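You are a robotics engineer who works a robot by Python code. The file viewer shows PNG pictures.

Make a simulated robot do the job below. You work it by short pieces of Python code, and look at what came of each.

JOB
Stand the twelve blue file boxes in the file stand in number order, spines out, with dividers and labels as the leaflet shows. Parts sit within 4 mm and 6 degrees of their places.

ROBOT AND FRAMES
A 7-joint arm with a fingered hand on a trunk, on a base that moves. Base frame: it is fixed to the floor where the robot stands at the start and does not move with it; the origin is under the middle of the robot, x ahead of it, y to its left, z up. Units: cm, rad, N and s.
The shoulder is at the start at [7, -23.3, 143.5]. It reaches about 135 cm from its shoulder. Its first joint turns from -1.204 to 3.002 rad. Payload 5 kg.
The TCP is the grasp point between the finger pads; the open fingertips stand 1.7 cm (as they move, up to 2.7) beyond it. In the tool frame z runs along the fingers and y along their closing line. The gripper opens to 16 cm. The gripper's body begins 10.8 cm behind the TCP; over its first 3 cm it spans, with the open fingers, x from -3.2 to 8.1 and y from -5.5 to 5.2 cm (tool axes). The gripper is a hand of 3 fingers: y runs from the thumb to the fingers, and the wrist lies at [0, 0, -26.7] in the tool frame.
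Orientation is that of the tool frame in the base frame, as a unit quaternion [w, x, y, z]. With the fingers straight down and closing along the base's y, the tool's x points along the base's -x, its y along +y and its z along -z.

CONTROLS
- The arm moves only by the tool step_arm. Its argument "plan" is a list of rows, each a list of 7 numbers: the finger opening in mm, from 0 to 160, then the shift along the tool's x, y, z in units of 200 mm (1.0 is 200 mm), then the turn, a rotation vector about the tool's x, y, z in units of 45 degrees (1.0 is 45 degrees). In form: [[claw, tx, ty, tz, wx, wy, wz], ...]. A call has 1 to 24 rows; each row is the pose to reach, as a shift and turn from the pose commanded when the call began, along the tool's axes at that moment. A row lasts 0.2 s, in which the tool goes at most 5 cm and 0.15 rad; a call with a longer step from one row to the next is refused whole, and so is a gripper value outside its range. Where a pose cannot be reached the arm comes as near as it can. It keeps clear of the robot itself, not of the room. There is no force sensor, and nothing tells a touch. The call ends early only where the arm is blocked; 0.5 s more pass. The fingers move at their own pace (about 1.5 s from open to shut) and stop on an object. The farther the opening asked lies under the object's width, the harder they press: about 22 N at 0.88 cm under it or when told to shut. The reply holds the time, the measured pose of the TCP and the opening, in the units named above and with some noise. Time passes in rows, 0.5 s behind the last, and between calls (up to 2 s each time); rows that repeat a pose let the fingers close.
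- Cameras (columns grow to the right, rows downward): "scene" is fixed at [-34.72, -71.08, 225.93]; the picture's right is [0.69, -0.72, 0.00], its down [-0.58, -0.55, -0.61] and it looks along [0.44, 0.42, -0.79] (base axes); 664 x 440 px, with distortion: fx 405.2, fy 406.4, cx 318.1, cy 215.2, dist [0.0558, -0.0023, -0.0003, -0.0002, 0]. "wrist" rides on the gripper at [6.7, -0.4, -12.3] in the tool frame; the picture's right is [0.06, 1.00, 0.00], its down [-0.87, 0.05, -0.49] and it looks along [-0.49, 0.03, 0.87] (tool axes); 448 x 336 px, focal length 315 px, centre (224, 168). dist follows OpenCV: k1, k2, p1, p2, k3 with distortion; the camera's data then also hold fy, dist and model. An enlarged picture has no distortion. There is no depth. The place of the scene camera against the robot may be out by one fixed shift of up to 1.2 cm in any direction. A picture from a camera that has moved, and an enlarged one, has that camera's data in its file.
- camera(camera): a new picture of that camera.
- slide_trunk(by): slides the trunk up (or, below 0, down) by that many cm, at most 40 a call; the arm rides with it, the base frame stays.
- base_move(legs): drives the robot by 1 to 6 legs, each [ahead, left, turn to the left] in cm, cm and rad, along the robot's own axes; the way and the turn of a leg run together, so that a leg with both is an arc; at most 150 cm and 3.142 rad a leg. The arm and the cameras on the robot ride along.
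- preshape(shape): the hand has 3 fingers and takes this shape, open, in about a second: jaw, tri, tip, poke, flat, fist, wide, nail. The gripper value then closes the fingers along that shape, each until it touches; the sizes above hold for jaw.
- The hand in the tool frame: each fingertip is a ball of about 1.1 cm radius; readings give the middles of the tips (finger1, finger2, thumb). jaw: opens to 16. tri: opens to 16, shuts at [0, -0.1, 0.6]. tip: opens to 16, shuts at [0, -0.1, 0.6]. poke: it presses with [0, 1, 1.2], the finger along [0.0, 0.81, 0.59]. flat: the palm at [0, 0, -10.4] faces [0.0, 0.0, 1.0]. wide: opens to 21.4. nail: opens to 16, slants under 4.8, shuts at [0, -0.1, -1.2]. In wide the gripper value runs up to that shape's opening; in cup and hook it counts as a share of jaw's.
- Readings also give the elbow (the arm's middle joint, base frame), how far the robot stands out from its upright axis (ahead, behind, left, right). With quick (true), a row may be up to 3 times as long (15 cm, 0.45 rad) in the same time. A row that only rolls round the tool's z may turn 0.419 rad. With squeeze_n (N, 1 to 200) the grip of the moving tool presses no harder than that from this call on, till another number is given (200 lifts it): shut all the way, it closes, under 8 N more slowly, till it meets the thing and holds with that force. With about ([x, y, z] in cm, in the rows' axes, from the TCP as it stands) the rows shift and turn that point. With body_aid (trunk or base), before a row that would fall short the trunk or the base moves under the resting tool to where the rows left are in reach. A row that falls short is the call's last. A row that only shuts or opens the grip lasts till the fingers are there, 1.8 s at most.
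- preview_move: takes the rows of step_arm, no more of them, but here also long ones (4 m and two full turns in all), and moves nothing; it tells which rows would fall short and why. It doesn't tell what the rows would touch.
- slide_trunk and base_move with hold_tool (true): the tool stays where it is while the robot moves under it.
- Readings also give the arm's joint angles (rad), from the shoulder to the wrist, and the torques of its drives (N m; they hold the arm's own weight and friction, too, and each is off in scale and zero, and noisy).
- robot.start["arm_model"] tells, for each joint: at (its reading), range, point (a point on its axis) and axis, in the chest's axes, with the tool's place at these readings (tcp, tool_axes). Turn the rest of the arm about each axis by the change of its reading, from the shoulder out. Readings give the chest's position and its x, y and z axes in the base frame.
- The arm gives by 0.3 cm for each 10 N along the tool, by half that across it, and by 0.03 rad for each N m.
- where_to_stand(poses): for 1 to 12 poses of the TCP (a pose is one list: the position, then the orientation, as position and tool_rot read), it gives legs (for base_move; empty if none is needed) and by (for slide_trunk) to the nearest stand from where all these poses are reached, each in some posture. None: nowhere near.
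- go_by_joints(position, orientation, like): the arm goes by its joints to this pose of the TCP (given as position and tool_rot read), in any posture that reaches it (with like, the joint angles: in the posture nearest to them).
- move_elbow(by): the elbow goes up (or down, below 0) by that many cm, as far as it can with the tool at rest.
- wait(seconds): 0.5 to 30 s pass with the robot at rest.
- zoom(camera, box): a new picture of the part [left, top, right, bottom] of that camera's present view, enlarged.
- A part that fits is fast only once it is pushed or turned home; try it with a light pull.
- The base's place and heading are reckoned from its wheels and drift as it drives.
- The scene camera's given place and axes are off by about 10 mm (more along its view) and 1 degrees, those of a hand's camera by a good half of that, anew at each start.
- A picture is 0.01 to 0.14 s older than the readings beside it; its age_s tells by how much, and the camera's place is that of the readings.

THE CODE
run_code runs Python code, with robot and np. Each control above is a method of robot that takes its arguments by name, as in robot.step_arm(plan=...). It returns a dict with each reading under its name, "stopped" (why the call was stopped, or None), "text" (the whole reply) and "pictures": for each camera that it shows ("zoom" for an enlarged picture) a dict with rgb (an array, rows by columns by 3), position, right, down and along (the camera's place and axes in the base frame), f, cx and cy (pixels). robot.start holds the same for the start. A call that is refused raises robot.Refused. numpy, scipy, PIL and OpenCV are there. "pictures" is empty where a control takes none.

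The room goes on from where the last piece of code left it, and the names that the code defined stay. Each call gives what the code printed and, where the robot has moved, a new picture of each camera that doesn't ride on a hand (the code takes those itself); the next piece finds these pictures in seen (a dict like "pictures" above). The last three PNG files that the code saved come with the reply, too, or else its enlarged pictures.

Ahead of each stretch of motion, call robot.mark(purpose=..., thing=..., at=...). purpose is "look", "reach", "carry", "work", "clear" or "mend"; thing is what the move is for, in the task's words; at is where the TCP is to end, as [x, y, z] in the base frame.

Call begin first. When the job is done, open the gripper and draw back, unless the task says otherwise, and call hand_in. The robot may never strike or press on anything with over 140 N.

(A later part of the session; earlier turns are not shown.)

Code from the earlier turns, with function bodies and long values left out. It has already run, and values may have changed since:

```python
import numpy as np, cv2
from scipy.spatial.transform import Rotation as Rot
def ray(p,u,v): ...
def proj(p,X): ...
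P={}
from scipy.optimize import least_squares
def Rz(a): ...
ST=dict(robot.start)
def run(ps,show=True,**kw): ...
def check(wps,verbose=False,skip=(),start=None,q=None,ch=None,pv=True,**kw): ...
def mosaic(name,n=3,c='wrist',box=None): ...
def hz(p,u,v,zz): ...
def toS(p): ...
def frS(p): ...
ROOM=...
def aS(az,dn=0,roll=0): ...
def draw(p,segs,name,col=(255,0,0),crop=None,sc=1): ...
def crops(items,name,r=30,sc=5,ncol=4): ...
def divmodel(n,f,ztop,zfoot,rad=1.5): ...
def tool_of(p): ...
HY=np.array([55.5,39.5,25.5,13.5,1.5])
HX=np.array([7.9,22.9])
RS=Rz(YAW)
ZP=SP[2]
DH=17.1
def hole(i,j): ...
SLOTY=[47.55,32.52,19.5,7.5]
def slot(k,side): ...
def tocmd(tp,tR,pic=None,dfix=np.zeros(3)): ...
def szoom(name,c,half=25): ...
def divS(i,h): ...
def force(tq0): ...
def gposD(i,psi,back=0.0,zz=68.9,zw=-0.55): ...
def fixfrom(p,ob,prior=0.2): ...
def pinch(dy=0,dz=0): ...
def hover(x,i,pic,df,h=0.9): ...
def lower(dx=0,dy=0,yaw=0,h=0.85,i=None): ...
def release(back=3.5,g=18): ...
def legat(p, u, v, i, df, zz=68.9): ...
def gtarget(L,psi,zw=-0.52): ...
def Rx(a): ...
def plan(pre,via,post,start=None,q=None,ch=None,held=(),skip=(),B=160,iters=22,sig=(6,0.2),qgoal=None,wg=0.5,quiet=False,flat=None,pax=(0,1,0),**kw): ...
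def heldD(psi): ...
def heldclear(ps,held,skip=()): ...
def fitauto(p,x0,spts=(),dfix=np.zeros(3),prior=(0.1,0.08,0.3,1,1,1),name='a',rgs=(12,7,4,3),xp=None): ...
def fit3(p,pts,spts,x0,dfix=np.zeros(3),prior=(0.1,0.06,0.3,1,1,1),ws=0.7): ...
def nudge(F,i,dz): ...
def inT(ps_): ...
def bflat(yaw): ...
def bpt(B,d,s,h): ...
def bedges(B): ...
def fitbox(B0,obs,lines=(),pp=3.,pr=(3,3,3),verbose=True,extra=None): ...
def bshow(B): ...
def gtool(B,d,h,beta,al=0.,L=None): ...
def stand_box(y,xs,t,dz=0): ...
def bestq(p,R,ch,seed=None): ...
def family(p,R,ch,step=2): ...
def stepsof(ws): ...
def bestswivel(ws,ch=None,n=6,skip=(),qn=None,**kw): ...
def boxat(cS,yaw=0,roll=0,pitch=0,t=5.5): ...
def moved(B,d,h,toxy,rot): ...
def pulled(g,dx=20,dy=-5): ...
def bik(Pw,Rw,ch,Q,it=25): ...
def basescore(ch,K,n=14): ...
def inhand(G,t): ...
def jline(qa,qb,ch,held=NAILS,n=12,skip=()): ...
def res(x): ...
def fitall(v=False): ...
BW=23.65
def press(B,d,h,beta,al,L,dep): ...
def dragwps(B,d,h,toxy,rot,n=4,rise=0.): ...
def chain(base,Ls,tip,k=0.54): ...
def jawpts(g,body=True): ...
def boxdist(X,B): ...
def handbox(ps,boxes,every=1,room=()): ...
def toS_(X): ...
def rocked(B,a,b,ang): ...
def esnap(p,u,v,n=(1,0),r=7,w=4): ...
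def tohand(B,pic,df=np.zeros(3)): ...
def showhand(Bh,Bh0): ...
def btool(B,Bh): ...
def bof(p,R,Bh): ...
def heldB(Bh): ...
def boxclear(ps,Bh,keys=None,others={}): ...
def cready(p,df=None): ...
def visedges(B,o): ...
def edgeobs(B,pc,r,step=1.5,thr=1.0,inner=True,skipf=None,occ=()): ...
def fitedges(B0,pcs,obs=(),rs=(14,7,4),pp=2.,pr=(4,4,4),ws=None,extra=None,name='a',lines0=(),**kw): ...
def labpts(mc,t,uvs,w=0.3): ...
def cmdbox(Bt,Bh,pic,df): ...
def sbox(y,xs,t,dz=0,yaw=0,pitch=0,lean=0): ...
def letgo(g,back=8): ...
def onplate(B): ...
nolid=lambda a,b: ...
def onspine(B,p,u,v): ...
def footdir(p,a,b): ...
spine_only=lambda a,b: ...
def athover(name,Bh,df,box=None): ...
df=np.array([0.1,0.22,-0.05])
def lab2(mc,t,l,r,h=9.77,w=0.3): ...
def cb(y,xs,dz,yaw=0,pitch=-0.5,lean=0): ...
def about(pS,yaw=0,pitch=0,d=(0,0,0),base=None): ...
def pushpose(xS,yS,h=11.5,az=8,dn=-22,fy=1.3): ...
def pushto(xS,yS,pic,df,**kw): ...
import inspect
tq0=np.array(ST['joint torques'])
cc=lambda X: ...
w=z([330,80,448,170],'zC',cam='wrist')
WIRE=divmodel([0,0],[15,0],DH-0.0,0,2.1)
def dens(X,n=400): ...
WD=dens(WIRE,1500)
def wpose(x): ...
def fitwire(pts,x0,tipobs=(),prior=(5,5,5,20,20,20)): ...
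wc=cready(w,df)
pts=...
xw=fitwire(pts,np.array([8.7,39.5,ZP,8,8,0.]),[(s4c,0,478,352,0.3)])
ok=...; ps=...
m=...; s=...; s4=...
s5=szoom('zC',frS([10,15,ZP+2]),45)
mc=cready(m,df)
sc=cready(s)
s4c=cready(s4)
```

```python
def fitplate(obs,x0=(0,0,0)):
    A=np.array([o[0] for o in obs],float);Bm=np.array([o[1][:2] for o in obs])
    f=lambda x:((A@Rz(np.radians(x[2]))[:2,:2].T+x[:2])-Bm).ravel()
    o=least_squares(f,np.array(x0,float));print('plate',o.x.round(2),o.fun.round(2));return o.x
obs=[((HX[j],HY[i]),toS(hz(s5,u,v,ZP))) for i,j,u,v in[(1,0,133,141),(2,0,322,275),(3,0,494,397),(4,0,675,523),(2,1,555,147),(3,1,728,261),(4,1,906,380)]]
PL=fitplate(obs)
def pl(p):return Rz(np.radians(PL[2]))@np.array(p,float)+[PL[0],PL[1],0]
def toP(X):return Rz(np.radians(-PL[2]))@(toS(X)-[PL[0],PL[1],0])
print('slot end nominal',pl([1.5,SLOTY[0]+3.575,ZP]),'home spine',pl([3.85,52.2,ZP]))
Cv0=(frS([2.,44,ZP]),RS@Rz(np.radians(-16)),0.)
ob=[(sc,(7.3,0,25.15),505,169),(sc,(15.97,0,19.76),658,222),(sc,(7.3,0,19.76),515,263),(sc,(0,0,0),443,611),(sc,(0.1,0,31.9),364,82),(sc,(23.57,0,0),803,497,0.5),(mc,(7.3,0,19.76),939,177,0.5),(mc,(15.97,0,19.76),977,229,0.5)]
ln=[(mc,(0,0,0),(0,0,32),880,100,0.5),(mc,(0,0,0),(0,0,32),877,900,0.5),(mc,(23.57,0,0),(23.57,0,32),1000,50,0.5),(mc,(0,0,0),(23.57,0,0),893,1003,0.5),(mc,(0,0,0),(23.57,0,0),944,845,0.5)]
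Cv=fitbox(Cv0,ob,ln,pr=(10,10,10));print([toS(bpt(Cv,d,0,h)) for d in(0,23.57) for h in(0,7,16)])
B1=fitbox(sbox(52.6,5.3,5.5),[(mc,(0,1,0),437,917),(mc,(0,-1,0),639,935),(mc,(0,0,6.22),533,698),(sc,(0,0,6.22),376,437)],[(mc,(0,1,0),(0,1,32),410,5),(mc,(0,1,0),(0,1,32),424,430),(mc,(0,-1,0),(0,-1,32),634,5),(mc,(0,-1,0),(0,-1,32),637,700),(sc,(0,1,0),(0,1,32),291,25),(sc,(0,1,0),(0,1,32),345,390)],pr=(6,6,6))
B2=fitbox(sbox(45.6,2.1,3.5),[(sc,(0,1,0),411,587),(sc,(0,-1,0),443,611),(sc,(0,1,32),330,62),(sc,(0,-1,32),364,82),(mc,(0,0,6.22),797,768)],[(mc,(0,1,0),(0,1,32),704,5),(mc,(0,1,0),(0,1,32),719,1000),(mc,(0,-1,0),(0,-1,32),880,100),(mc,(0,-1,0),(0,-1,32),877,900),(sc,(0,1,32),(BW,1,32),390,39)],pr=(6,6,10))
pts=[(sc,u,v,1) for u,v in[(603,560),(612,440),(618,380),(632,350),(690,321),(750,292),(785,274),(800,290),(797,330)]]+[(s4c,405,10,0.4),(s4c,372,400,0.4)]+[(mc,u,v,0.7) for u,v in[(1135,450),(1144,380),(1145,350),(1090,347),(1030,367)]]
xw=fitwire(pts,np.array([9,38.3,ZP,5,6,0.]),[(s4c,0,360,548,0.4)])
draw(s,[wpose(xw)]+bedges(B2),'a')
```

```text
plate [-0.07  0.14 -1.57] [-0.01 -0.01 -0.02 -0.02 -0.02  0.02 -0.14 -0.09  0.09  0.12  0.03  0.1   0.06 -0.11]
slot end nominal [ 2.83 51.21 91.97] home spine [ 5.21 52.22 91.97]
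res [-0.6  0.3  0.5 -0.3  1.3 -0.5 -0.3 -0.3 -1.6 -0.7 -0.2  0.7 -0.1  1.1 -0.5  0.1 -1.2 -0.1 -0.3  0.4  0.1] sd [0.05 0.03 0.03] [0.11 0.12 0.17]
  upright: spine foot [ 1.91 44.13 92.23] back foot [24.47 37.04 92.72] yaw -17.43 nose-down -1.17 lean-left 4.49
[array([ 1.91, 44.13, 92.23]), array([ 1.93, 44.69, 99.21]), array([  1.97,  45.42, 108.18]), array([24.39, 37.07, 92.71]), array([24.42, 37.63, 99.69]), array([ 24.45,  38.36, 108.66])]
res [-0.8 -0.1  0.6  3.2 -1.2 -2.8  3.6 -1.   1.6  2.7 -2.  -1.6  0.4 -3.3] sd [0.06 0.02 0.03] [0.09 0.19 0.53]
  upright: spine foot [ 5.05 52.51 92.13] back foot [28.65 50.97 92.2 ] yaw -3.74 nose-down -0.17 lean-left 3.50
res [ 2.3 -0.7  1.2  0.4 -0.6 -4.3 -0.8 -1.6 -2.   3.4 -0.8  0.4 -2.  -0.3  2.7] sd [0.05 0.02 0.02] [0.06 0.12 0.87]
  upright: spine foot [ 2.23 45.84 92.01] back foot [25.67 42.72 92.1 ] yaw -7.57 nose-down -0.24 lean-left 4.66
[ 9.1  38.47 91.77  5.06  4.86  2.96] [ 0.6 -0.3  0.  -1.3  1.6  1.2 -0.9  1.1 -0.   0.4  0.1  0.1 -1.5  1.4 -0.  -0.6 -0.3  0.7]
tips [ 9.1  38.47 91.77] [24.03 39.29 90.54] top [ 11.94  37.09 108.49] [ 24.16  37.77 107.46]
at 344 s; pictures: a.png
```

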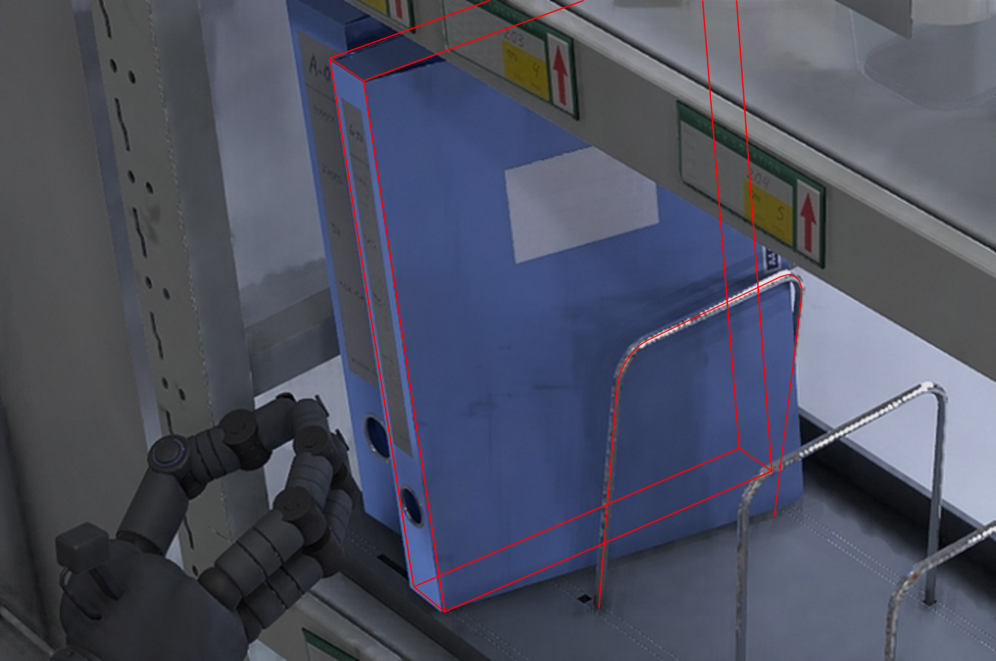

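```python
print(np.array([j[0] for j in jawpts(4)[16:24]]))
def thumbpose(xS,yS,h,az,dn):
    R=aS(az,dn);return frS([xS,yS,ZP+h])-R@np.array([0,-1.36,0.5]),R
def wiredist(p,R,g,Wr):
    J=jawpts(g);X=p+np.array([j[0] for j in J])@R.T;r=np.array([j[1] for j in J]);o=[]
    for a in(0,8,16):
        Xi=dens(X[a:a+8],80);ri=np.interp(np.linspace(0,1,80),np.linspace(0,1,8),r[a:a+8]);o.append((np.linalg.norm(Xi[:,None]-Wr[None,::5],axis=2).min(1)-ri-0.25).min())
    return np.array(o)
Wr=wpose(xw)
for dn in(5,12,20):
    a0=tocmd(*thumbpose(-2,35,7,22,dn*0.5),m,df);a1=tocmd(*thumbpose(5,35.8,4.2,24,dn),m,df);a2=tocmd(*thumbpose(9.9,36.1,3.7,24,dn),m,df);a3=tocmd(*thumbpose(9.6,37.9,3.7,24,dn),m,df)
    ps,qe,ok=check([about([0,0,0],d=(-2,-2.5,0))+(4,),a0+(4,),a1+(4,),a2+(4,),a3+(4,)],v=2.5,blend=1.5,skip=('b1','plate','d2','d1','mid'))
    print(wiredist(*thumbpose(9.9,36.1,3.7,24,dn),4,Wr),wiredist(*thumbpose(9.6,37.9,3.7,24,dn),4,Wr))
    if dn==12:handbox(ps,{'b2':B2},1,('plate','mid','d3'))
```

```text
[[  0.    -1.32   0.5 ]
 [  0.    -2.24  -0.39]
 [  0.    -3.15  -1.28]
 [  0.    -4.03  -3.18]
 [  0.    -4.91  -5.09]
 [  0.    -4.41  -7.07]
 [  0.    -3.9   -9.12]
 [  0.    -3.4  -11.1 ]]
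rows 15 min self 17.7 margin 0.69 err 0.000 clr 10 d3 14 qend [ 0.74  0.84  0.05  1.25 -0.2  -0.63  2.23]
every row is in reach
[3.18 3.53 0.35] [ 1.42  1.76 -1.16]
rows 15 min self 17.7 margin 0.69 err 0.000 clr 9 d3 14 qend [ 0.8   0.81  0.11  1.23 -0.33 -0.76  2.21]
every row is in reach
[3.17 3.54 0.34] [ 1.44  1.75 -1.17]
0 [ -3.8  47.9 104.7] g 4 b2 3.7(8) plate 10.3(10) mid 10.5(12) d3 20.3(12) zmin 89.5
1 [ -4.8  46.5 104.6] g 4 b2 4.5(8) plate 10.6(10) mid 10.9(12) d3 19.8(10) zmin 89.6
2 [ -5.   44.4 104. ] g 4 b2 5.0(8) plate 10.2(10) mid 10.7(12) d3 18.2(10) zmin 90.3
3 [ -4.4  42.2 103.1] g 4 b2 5.4(16) plate 9.2(10) mid 9.8(10) d3 16.2(10) zmin 91.5
4 [ -3.8  40.1 102.1] g 4 b2 5.6(16) plate 8.1(8) mid 8.8(10) d3 14.2(10) zmin 92.8
5 [ -3.2  37.9 101.1] g 4 b2 6.5(16) plate 6.9(8) mid 7.8(10) d3 12.3(10) zmin 94.1
6 [ -2.6  35.7 100.1] g 4 b2 7.8(16) plate 5.8(8) mid 6.9(10) d3 10.5(10) zmin 94.3
7 [-1.8 33.9 99.2] g 4 b2 9.0(17) plate 4.6(8) mid 6.0(10) d3 8.7(2) zmin 94.3
8 [ 0.1 33.5 98.3] g 4 b2 8.3(18) plate 3.6(8) mid 5.1(8) d3 6.8(2) zmin 94.0
9 [ 2.3 33.8 97.4] g 4 b2 7.3(18) plate 2.7(8) mid 4.2(8) d3 5.1(2) zmin 93.6
10 [ 4.6 34.1 96.5] g 4 b2 6.6(18) plate 1.9(8) mid 3.4(8) d3 3.4(3) zmin 93.2
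11 [ 7.  34.2 96.1] g 4 b2 6.1(18) plate 1.4(8) mid 2.9(8) d3 1.5(4) zmin 92.9
12 [ 9.2 34.6 95.9] g 4 b2 5.4(18) plate 1.2(8) mid 2.4(32) d3 0.7(12) zmin 92.7
13 [ 9.8 35.6 95.8] g 4 b2 4.3(18) plate 1.1(8) mid 2.1(32) d3 1.6(12) zmin 92.6
14 [ 9.7 36.2 95.8] g 4 b2 3.8(18) plate 1.1(8) mid 2.1(32) d3 2.2(12) zmin 92.6
rows 15 min self 17.7 margin 0.69 err 0.000 clr 9 d3 14 qend [ 0.9   0.76  0.17  1.17 -0.46 -0.92  2.17]
every row is in reach
[3.18 3.57 0.3 ] [ 1.49  1.76 -1.17]
at 344 s; pictures: scene
```

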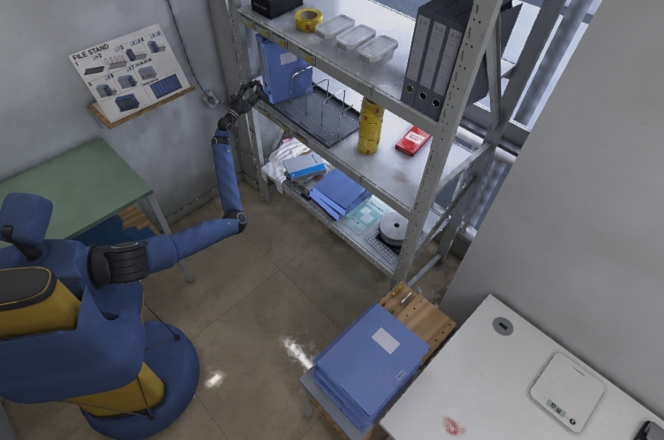

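```python
ROOM['d3']=([8.2,24.9,92],[24,25.9,108])
a0=tocmd(*thumbpose(-2,36,7,20,4),m,df);a1=tocmd(*thumbpose(5,36.2,4.2,24,10),m,df);a2=tocmd(*thumbpose(9.5,36.2,3.7,26,10),m,df)
ps,qe,ok=check([about([0,0,0],d=(-1.5,-2.5,0))+(4,),a0+(4,),a1+(4,),a2+(4,)],v=2.5,blend=1.5,skip=('b1','plate','d2','d1','mid'))
handbox(ps[-5:],{'b2':B2},1,('plate','mid','d3'));print([wiredist(p+df,R,4,Wr).min().round(2) for p,R,g in ps[-5:]])
robot.mark(purpose='mend',thing='second divider',at=list(map(float,ps[-1][0])))
if ok:
    run(ps);m=mosaic('n1');s=szoom('zA',frS([9,37,ZP+4]),18);tq0=np.array(ST['joint torques'])
    pT,RT_=tool_of(m);print('tips S',toS_(pT+df+np.array(ST['fingertips'])@RT_.T))
```

```text
rows 14 min self 17.7 margin 0.69 err 0.000 clr 10 d3 14 qend [ 0.76  0.82  0.16  1.24 -0.37 -0.7   2.21]
every row is in reach
0 [ 2.8 34.5 97.2] g 4 b2 6.5(18) plate 2.5(8) mid 4.0(8) d3 5.8(2) zmin 93.0
1 [ 5.1 34.5 96.4] g 4 b2 6.1(18) plate 1.7(8) mid 3.2(8) d3 4.1(3) zmin 92.6
2 [ 7.4 34.5 96. ] g 4 b2 5.8(18) plate 1.3(8) mid 2.8(8) d3 2.0(4) zmin 92.3
3 [ 9.1 34.5 95.8] g 4 b2 5.6(18) plate 1.2(8) mid 1.8(32) d3 0.9(4) zmin 92.2
4 [ 9.7 34.5 95.8] g 4 b2 5.5(18) plate 1.1(8) mid 1.6(32) d3 0.6(12) zmin 92.1
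[np.float64(5.53), np.float64(3.45), np.float64(1.49), np.float64(0.61), np.float64(0.41)]
t 346.7 pos [91.69 56.21 95.91] err [-0.08 -0.14  0.14] [ 0.28  0.22 -0.18] open 0.34 elbow [26.76, 26.96, 75.19] q [ 0.76  0.8   0.19  1.28 -0.38 -0.73  2.2 ]
tips S [[10.88 34.03 97.12]
 [10.48 33.84 94.1 ]
 [ 9.45 36.22 95.66]]
at 347 s; pictures: scene, n1.png, zA.png
```

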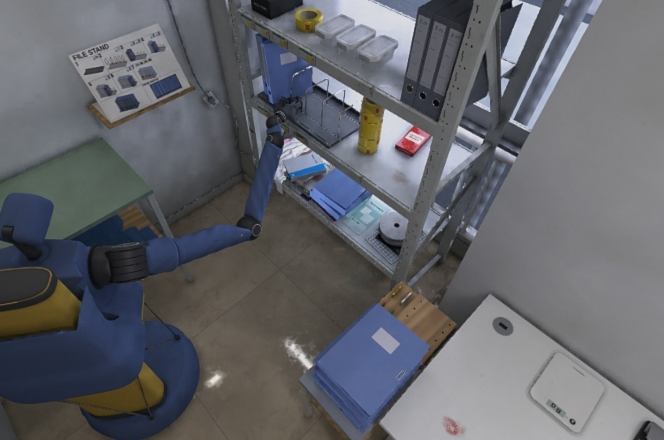

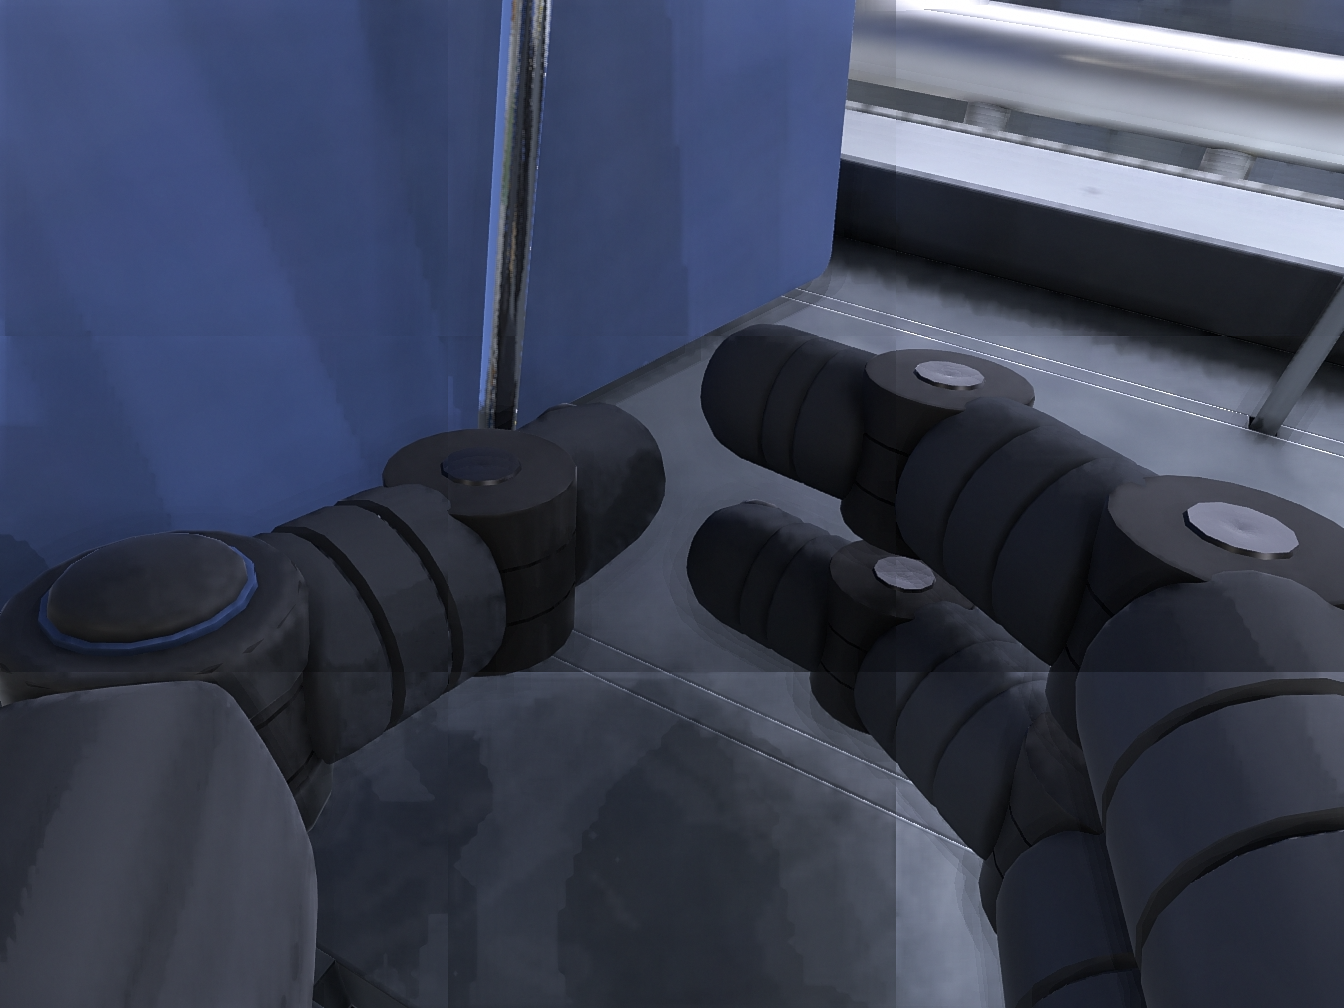

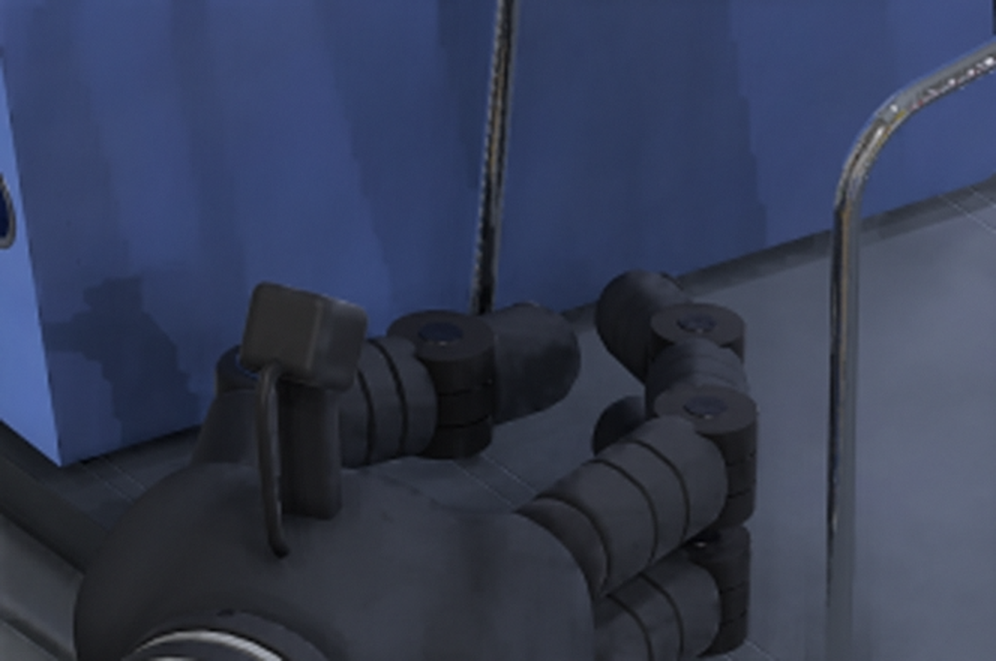

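```python
mc=cready(m,df);sc=cready(s)
def legline(obs):
    N=[];b=[]
    for pc,a,c in obs:
        o,d1=ray(pc,*a);_,d2=ray(pc,*c);n=np.cross(d1,d2);n/=np.linalg.norm(n);N.append(n);b.append(n@o)
    return lambda h:toS(np.linalg.solve(np.array(N+[[0,0,1.]]),np.array(b+[ZP+h])))
Lg=legline([(mc,(526,5),(497,420)),(sc,(508,5),(483,305))]);print(Lg(0),Lg(3.7),Lg(10))
ps,qe,ok=check([about([0,0,0],d=(0.2,1.5,0))+(4,)],v=0.35,skip=('b1','plate','d2','d1','mid'))
run(ps);print(force(tq0));m=mosaic('n2');s=szoom('zA',frS([14,39,ZP+9]),30)
```

```text
[ 8.91 38.15 91.97] [ 9.32 37.92 95.67] [ 10.02  37.53 101.97]
rows 7 min self 19.6 margin 0.82 err 0.000 clr 10 d3 14 qend [ 0.78  0.79  0.15  1.23 -0.35 -0.71  2.17]
every row is in reach
t 348.3 pos [92.17 57.71 95.75] err [ 0.08 -0.11 -0.02] [ 0.28  0.22 -0.18] open 0.34 elbow [27.03, 28.1, 75.4] q [ 0.78  0.79  0.16  1.25 -0.35 -0.73  2.18]
[ 1.75  3.62 -0.13]
at 348 s; pictures: scene, n2.png, zA.png
```

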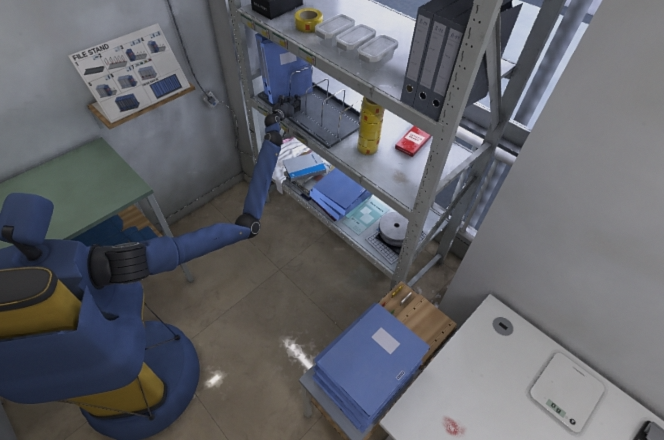

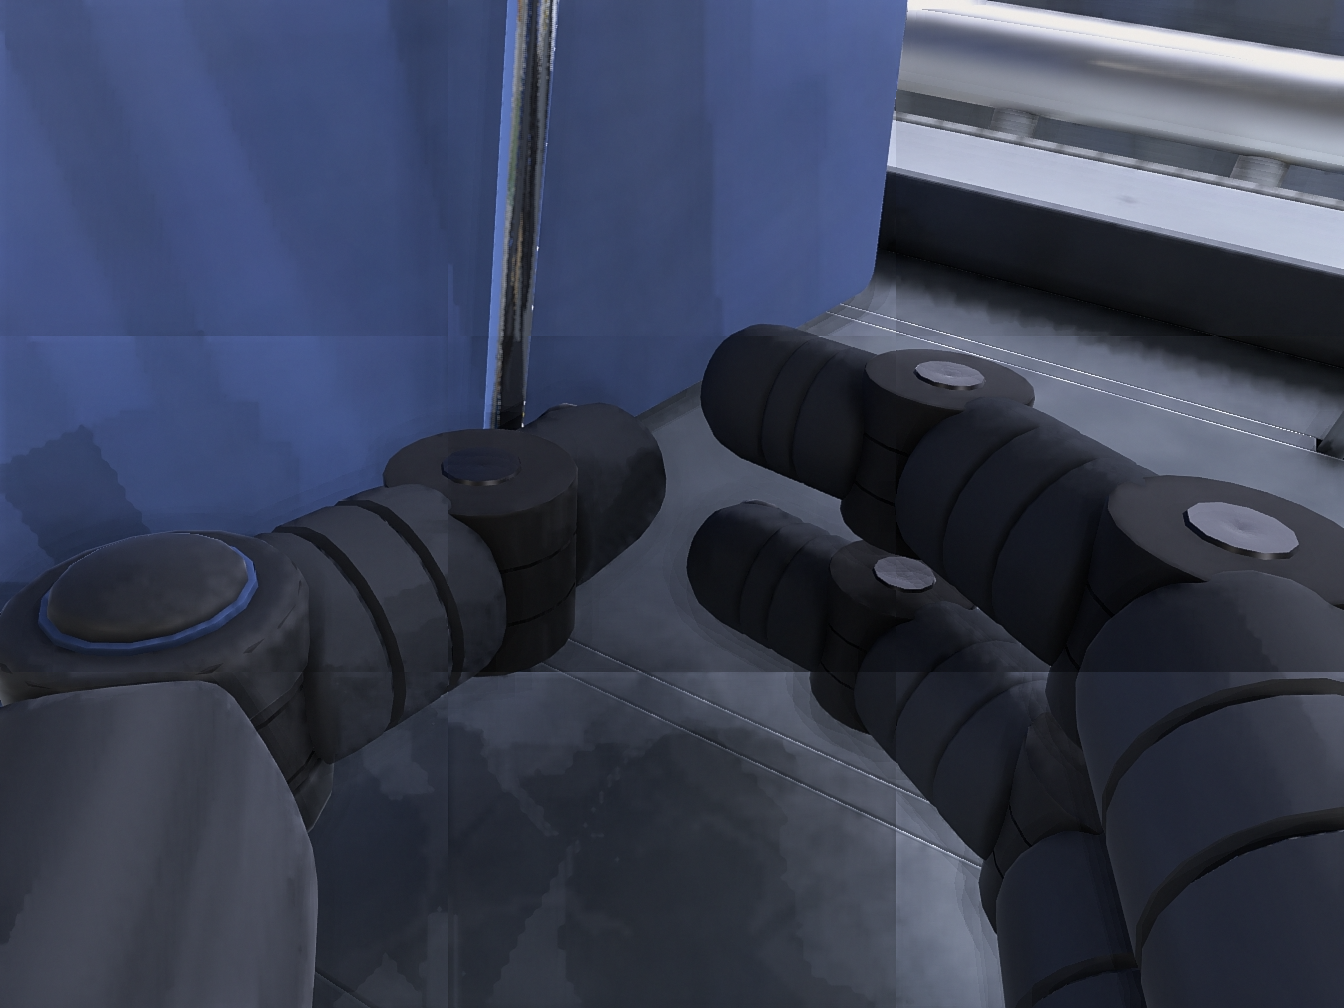

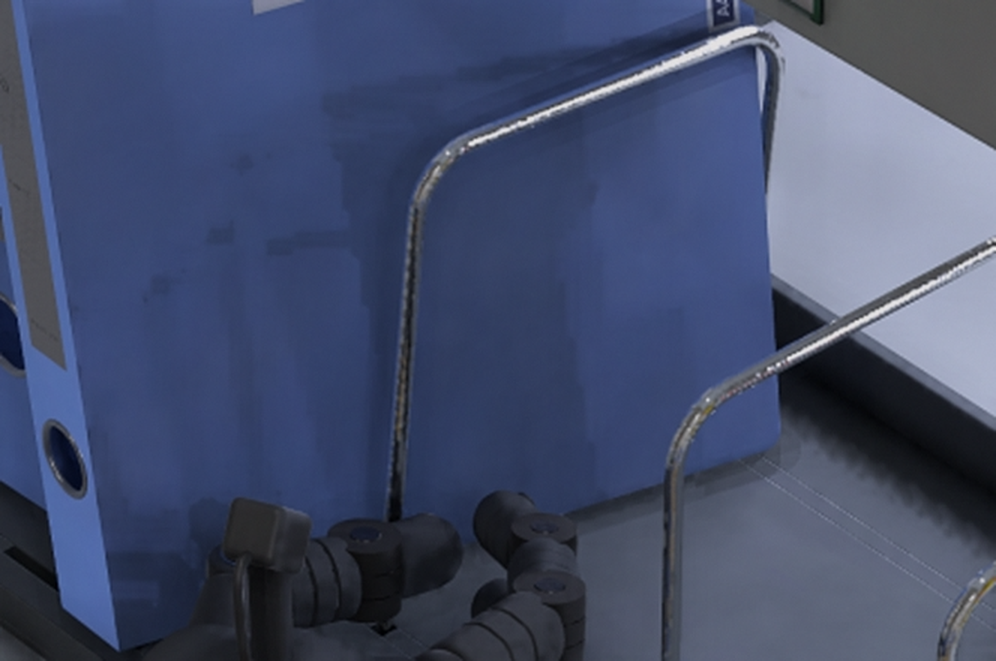

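```python
mc=cready(m,df);sc=cready(s)
Lg=legline([(mc,(532,5),(504,420)),(sc,(416,210),(394,510))]);print(Lg(0),Lg(3.7),Lg(10),'hole',pl([7.9,39.5,ZP]))
s4=szoom('zB',frS([9,39.4,ZP]),5)
pts=[(sc,u,v,0.6) for u,v in[(394,510),(416,210),(437,165),(530,120),(640,77),(745,35),(776,60),(770,150)]]+[(mc,u,v,0.5) for u,v in[(532,5),(504,420)]]
xw=fitwire(pts,np.array([9,39.3,ZP,5,5,0.]))
```

```text
[ 8.37 38.8  91.97] [ 8.78 38.6  95.67] [  9.48  38.25 101.97] hole [ 8.91 39.41 91.97]
[ 8.51 38.85 92.23  3.95  4.88 -1.64] [-0.1  0.5 -1.   0.6  0.8 -0.8  0.3 -0.2  0.  -0. ]
tips [ 8.51 38.85 92.23] [23.45 38.47 90.94] top [ 11.3   37.63 108.96] [ 23.53  37.31 107.89]
at 348 s; pictures: zB.png
```

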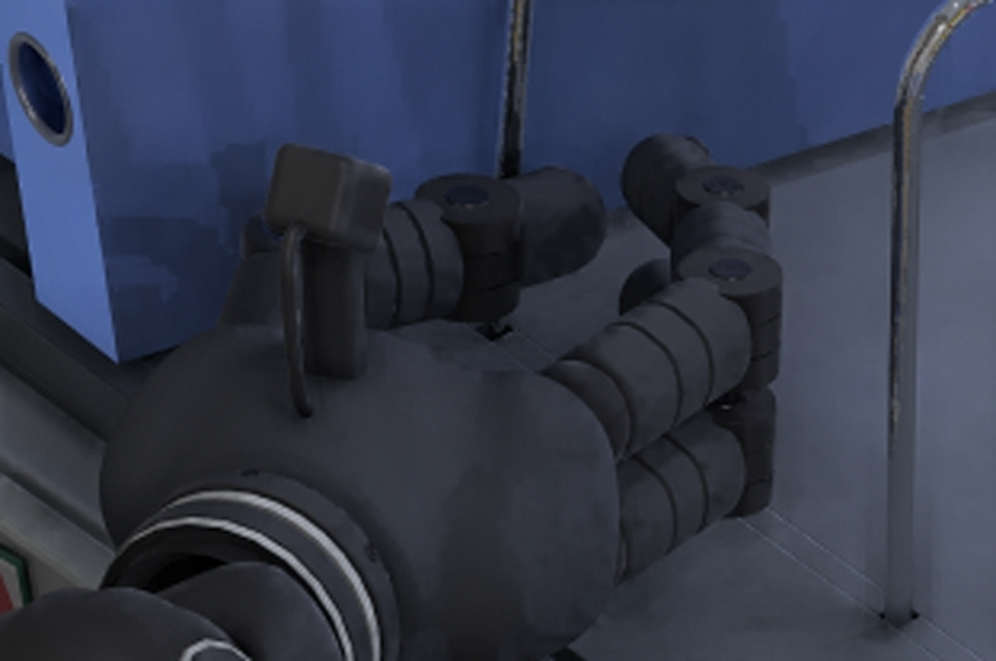

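```python
crops([(s4,497,328),(s4,900,617)],'a',r=40,sc=7,ncol=2);print(toS(hz(s4,497,331,ZP)),toS(hz(s4,900,617,ZP)),pl([7.9,25.5,ZP]))
pT,RT_=tool_of(m);print('tips S',toS_(pT+df+np.array(ST['fingertips'])@RT_.T))
```

```text
[ 8.91 39.35 91.97] [ 8.53 25.4  91.97] [ 8.53 25.42 91.97]
tips S [[11.17 35.36 97.04]
 [10.78 35.17 94.02]
 [ 9.75 37.55 95.58]]
at 348 s; pictures: a.png
```

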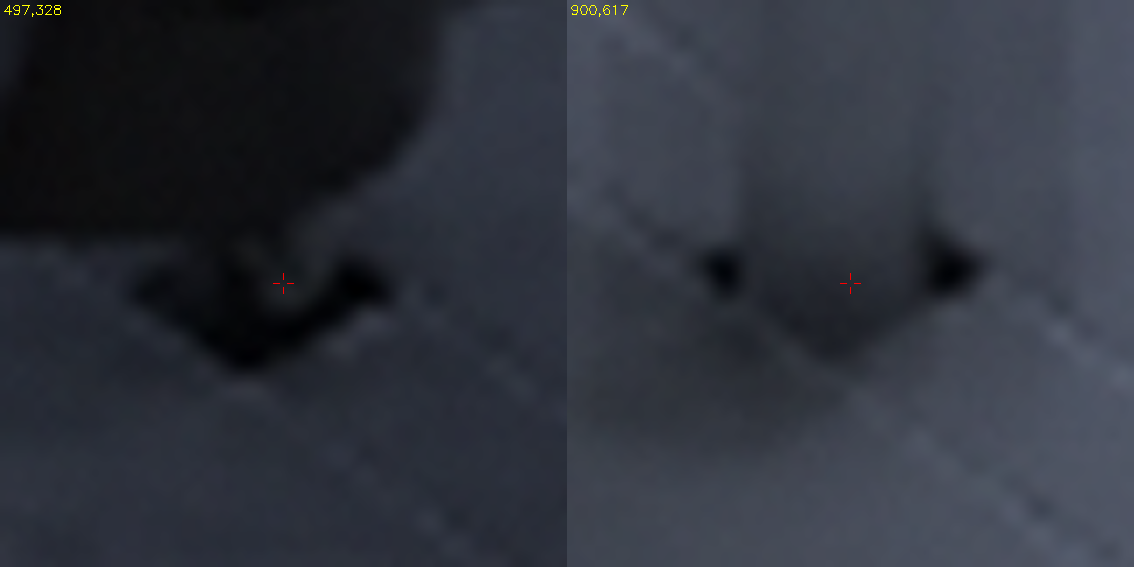

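```python
ps,qe,ok=check([about([0,0,0],d=(-0.12,0.08,-0.65))+(4,)],v=0.25,skip=('b1','plate','d2','d1','mid'))
run(ps);print(force(tq0));m=mosaic('n3');s=szoom('zA',frS([14,39,ZP+9]),30);s4=szoom('zB',frS([9,39.4,ZP]),5)
```

```text
rows 5 min self 19.6 margin 0.84 err 0.000 clr 10 d3 14 qend [ 0.77  0.79  0.16  1.23 -0.34 -0.7   2.17]
every row is in reach
t 349.4 pos [91.93 57.84 95.18] err [-0.05 -0.07  0.06] [ 0.27  0.29 -0.2 ] open 0.34 elbow [27.17, 28.6, 74.95] q [ 0.77  0.79  0.16  1.26 -0.34 -0.73  2.17]
[ 2.53  3.15 -0.1 ]
at 349 s; pictures: scene, n3.png, zA.png, zB.png
```

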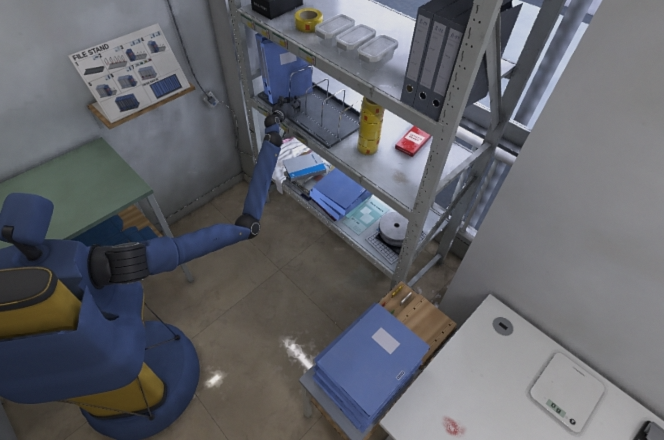

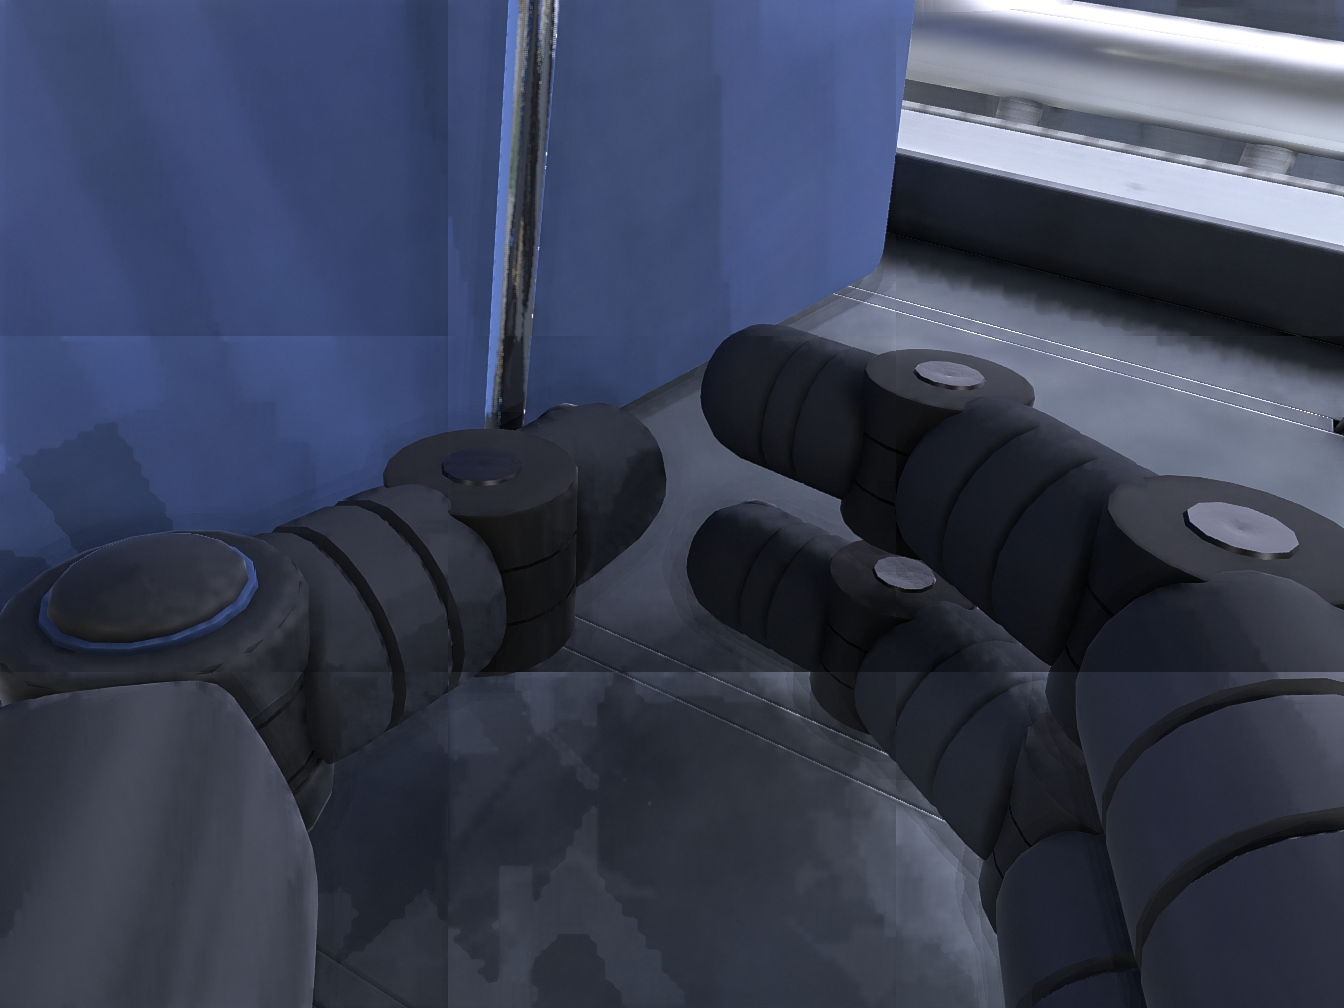

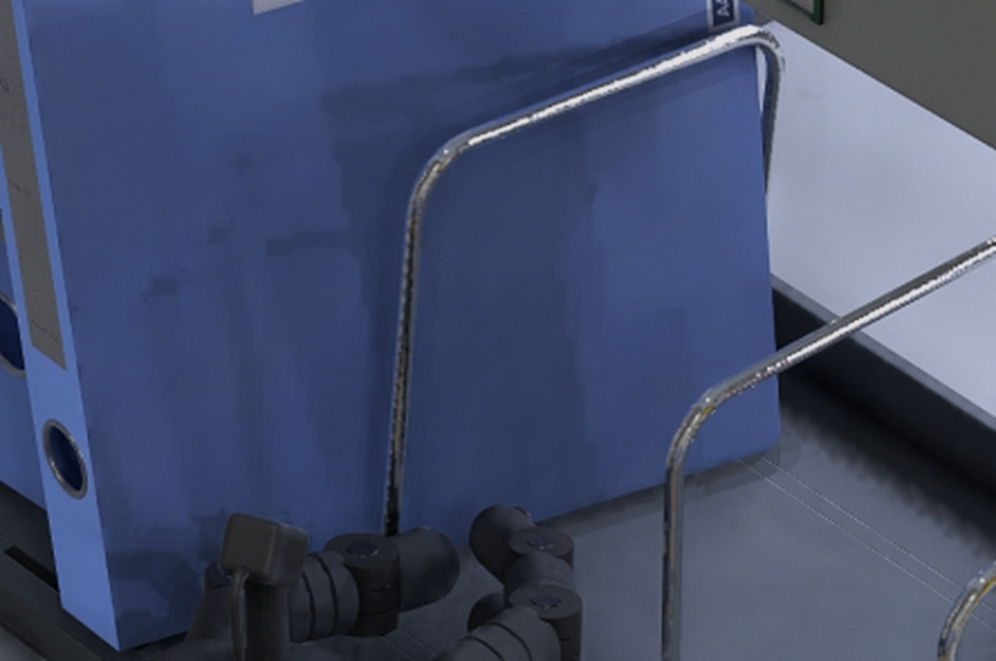

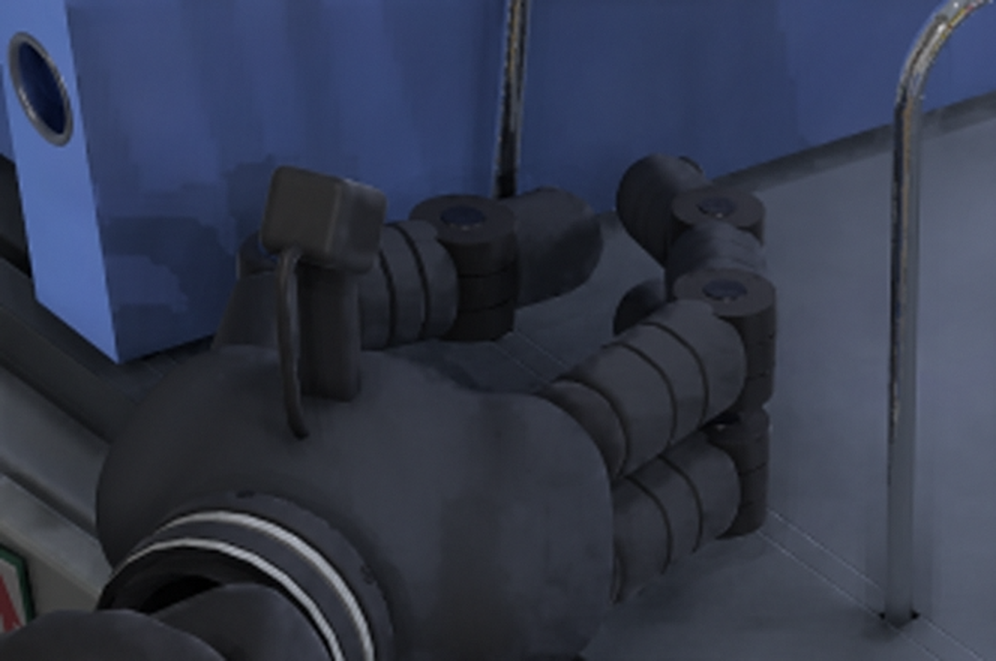

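```python
G2=(1.3,11.5,22)
gp,gR=gtool(B2,*G2)
pre=tocmd(gp-B2[1][:,0]*4.0,gR,m,df)
ps,qe,ok=check([about([0,0,0],d=(-0.6,-0.7,0.3))+(4,),about([0,0,0],d=(-6,-1.2,1.2))+(4,),tocmd(frS([-3.5,40,100]),aS(8,-8),m,df)+(30,),pre+(47,)],v=2.5,blend=1.2,skip=('b1','plate','d2','d1','mid'))
handbox([(p+df,R,g) for p,R,g in ps],{'b2':B2,'b1':B1},1,('plate','d3'));Wr=wpose(xw)+RS@[0.45,0.5,0];print([float(wiredist(p+df,R,g,Wr).min().round(2)) for p,R,g in ps[:5]])
robot.mark(purpose='mend',thing='file box A-02',at=list(map(float,gp)))
```

```text
rows 12 min self 17.5 margin 0.41 err 0.000 clr 10 d3 14 qend [ 0.98  0.64 -0.59  1.11  1.06 -0.49  1.63]
every row is in reach
0 [ 9.4 35.9 95.3] g 4 b2 4.1(18) b1 10.3(18) plate 0.6(8) d3 2.1(12) zmin 91.6
1 [ 7.8 35.5 95.6] g 4 b2 4.8(18) b1 10.8(18) plate 0.9(8) d3 2.4(4) zmin 91.9
2 [ 5.4 35.3 96. ] g 4 b2 5.4(18) b1 11.3(18) plate 1.3(8) d3 4.0(4) zmin 92.3
3 [ 3.2 35.6 96.6] g 6 b2 5.2(18) b1 11.4(18) plate 1.9(8) d3 6.2(3) zmin 92.5
4 [ 1.3 36.9 97.5] g 13 b2 4.4(18) b1 10.6(18) plate 2.9(10) d3 8.5(2) zmin 92.4
5 [-0.5 38.2 98.4] g 19 b2 3.9(16) b1 10.1(16) plate 3.8(10) d3 10.7(10) zmin 92.3
6 [-2.4 39.5 99.4] g 26 b2 4.1(16) b1 9.9(16) plate 5.0(8) d3 12.9(10) zmin 91.8
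7 [ -3.1  41.1 100.3] g 32 b2 4.0(16) b1 9.0(16) plate 6.2(8) d3 14.6(10) zmin 90.8
8 [ -2.4  43.2 101.3] g 37 b2 3.1(16) b1 6.9(16) plate 7.1(10) d3 15.6(10) zmin 89.8
9 [ -1.6  45.3 102.2] g 42 b2 2.4(16) b1 5.1(16) plate 7.9(10) d3 16.8(10) zmin 88.9
10 [ -1.1  46.9 102.9] g 46 b2 1.8(8) b1 4.0(16) plate 8.5(10) d3 17.8(10) zmin 88.2
11 [ -0.9  47.4 103.2] g 47 b2 1.5(8) b1 3.7(16) plate 8.6(20) d3 18.1(10) zmin 87.9
[0.28, 1.34, 3.3, 5.17, 6.38]
at 349 s; pictures: scene
```

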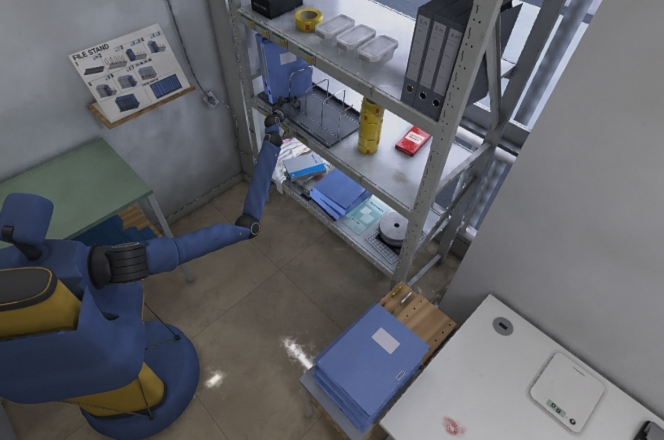

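```python
run(ps);m=mosaic('n4');s=szoom('zA',frS([14,39,ZP+9]),30);s4=szoom('zB',frS([9,39.4,ZP]),5)
```

```text
t 352.4 pos [ 82.16  69.73 103.36] err [-0.11 -0.12  0.14] [0.13 0.53 0.08] open 4.5 elbow [27.6, 40.77, 77.75] q [ 0.98  0.65 -0.59  1.14  1.07 -0.52  1.6 ]
at 352 s; pictures: scene, n4.png, zA.png, zB.png
```

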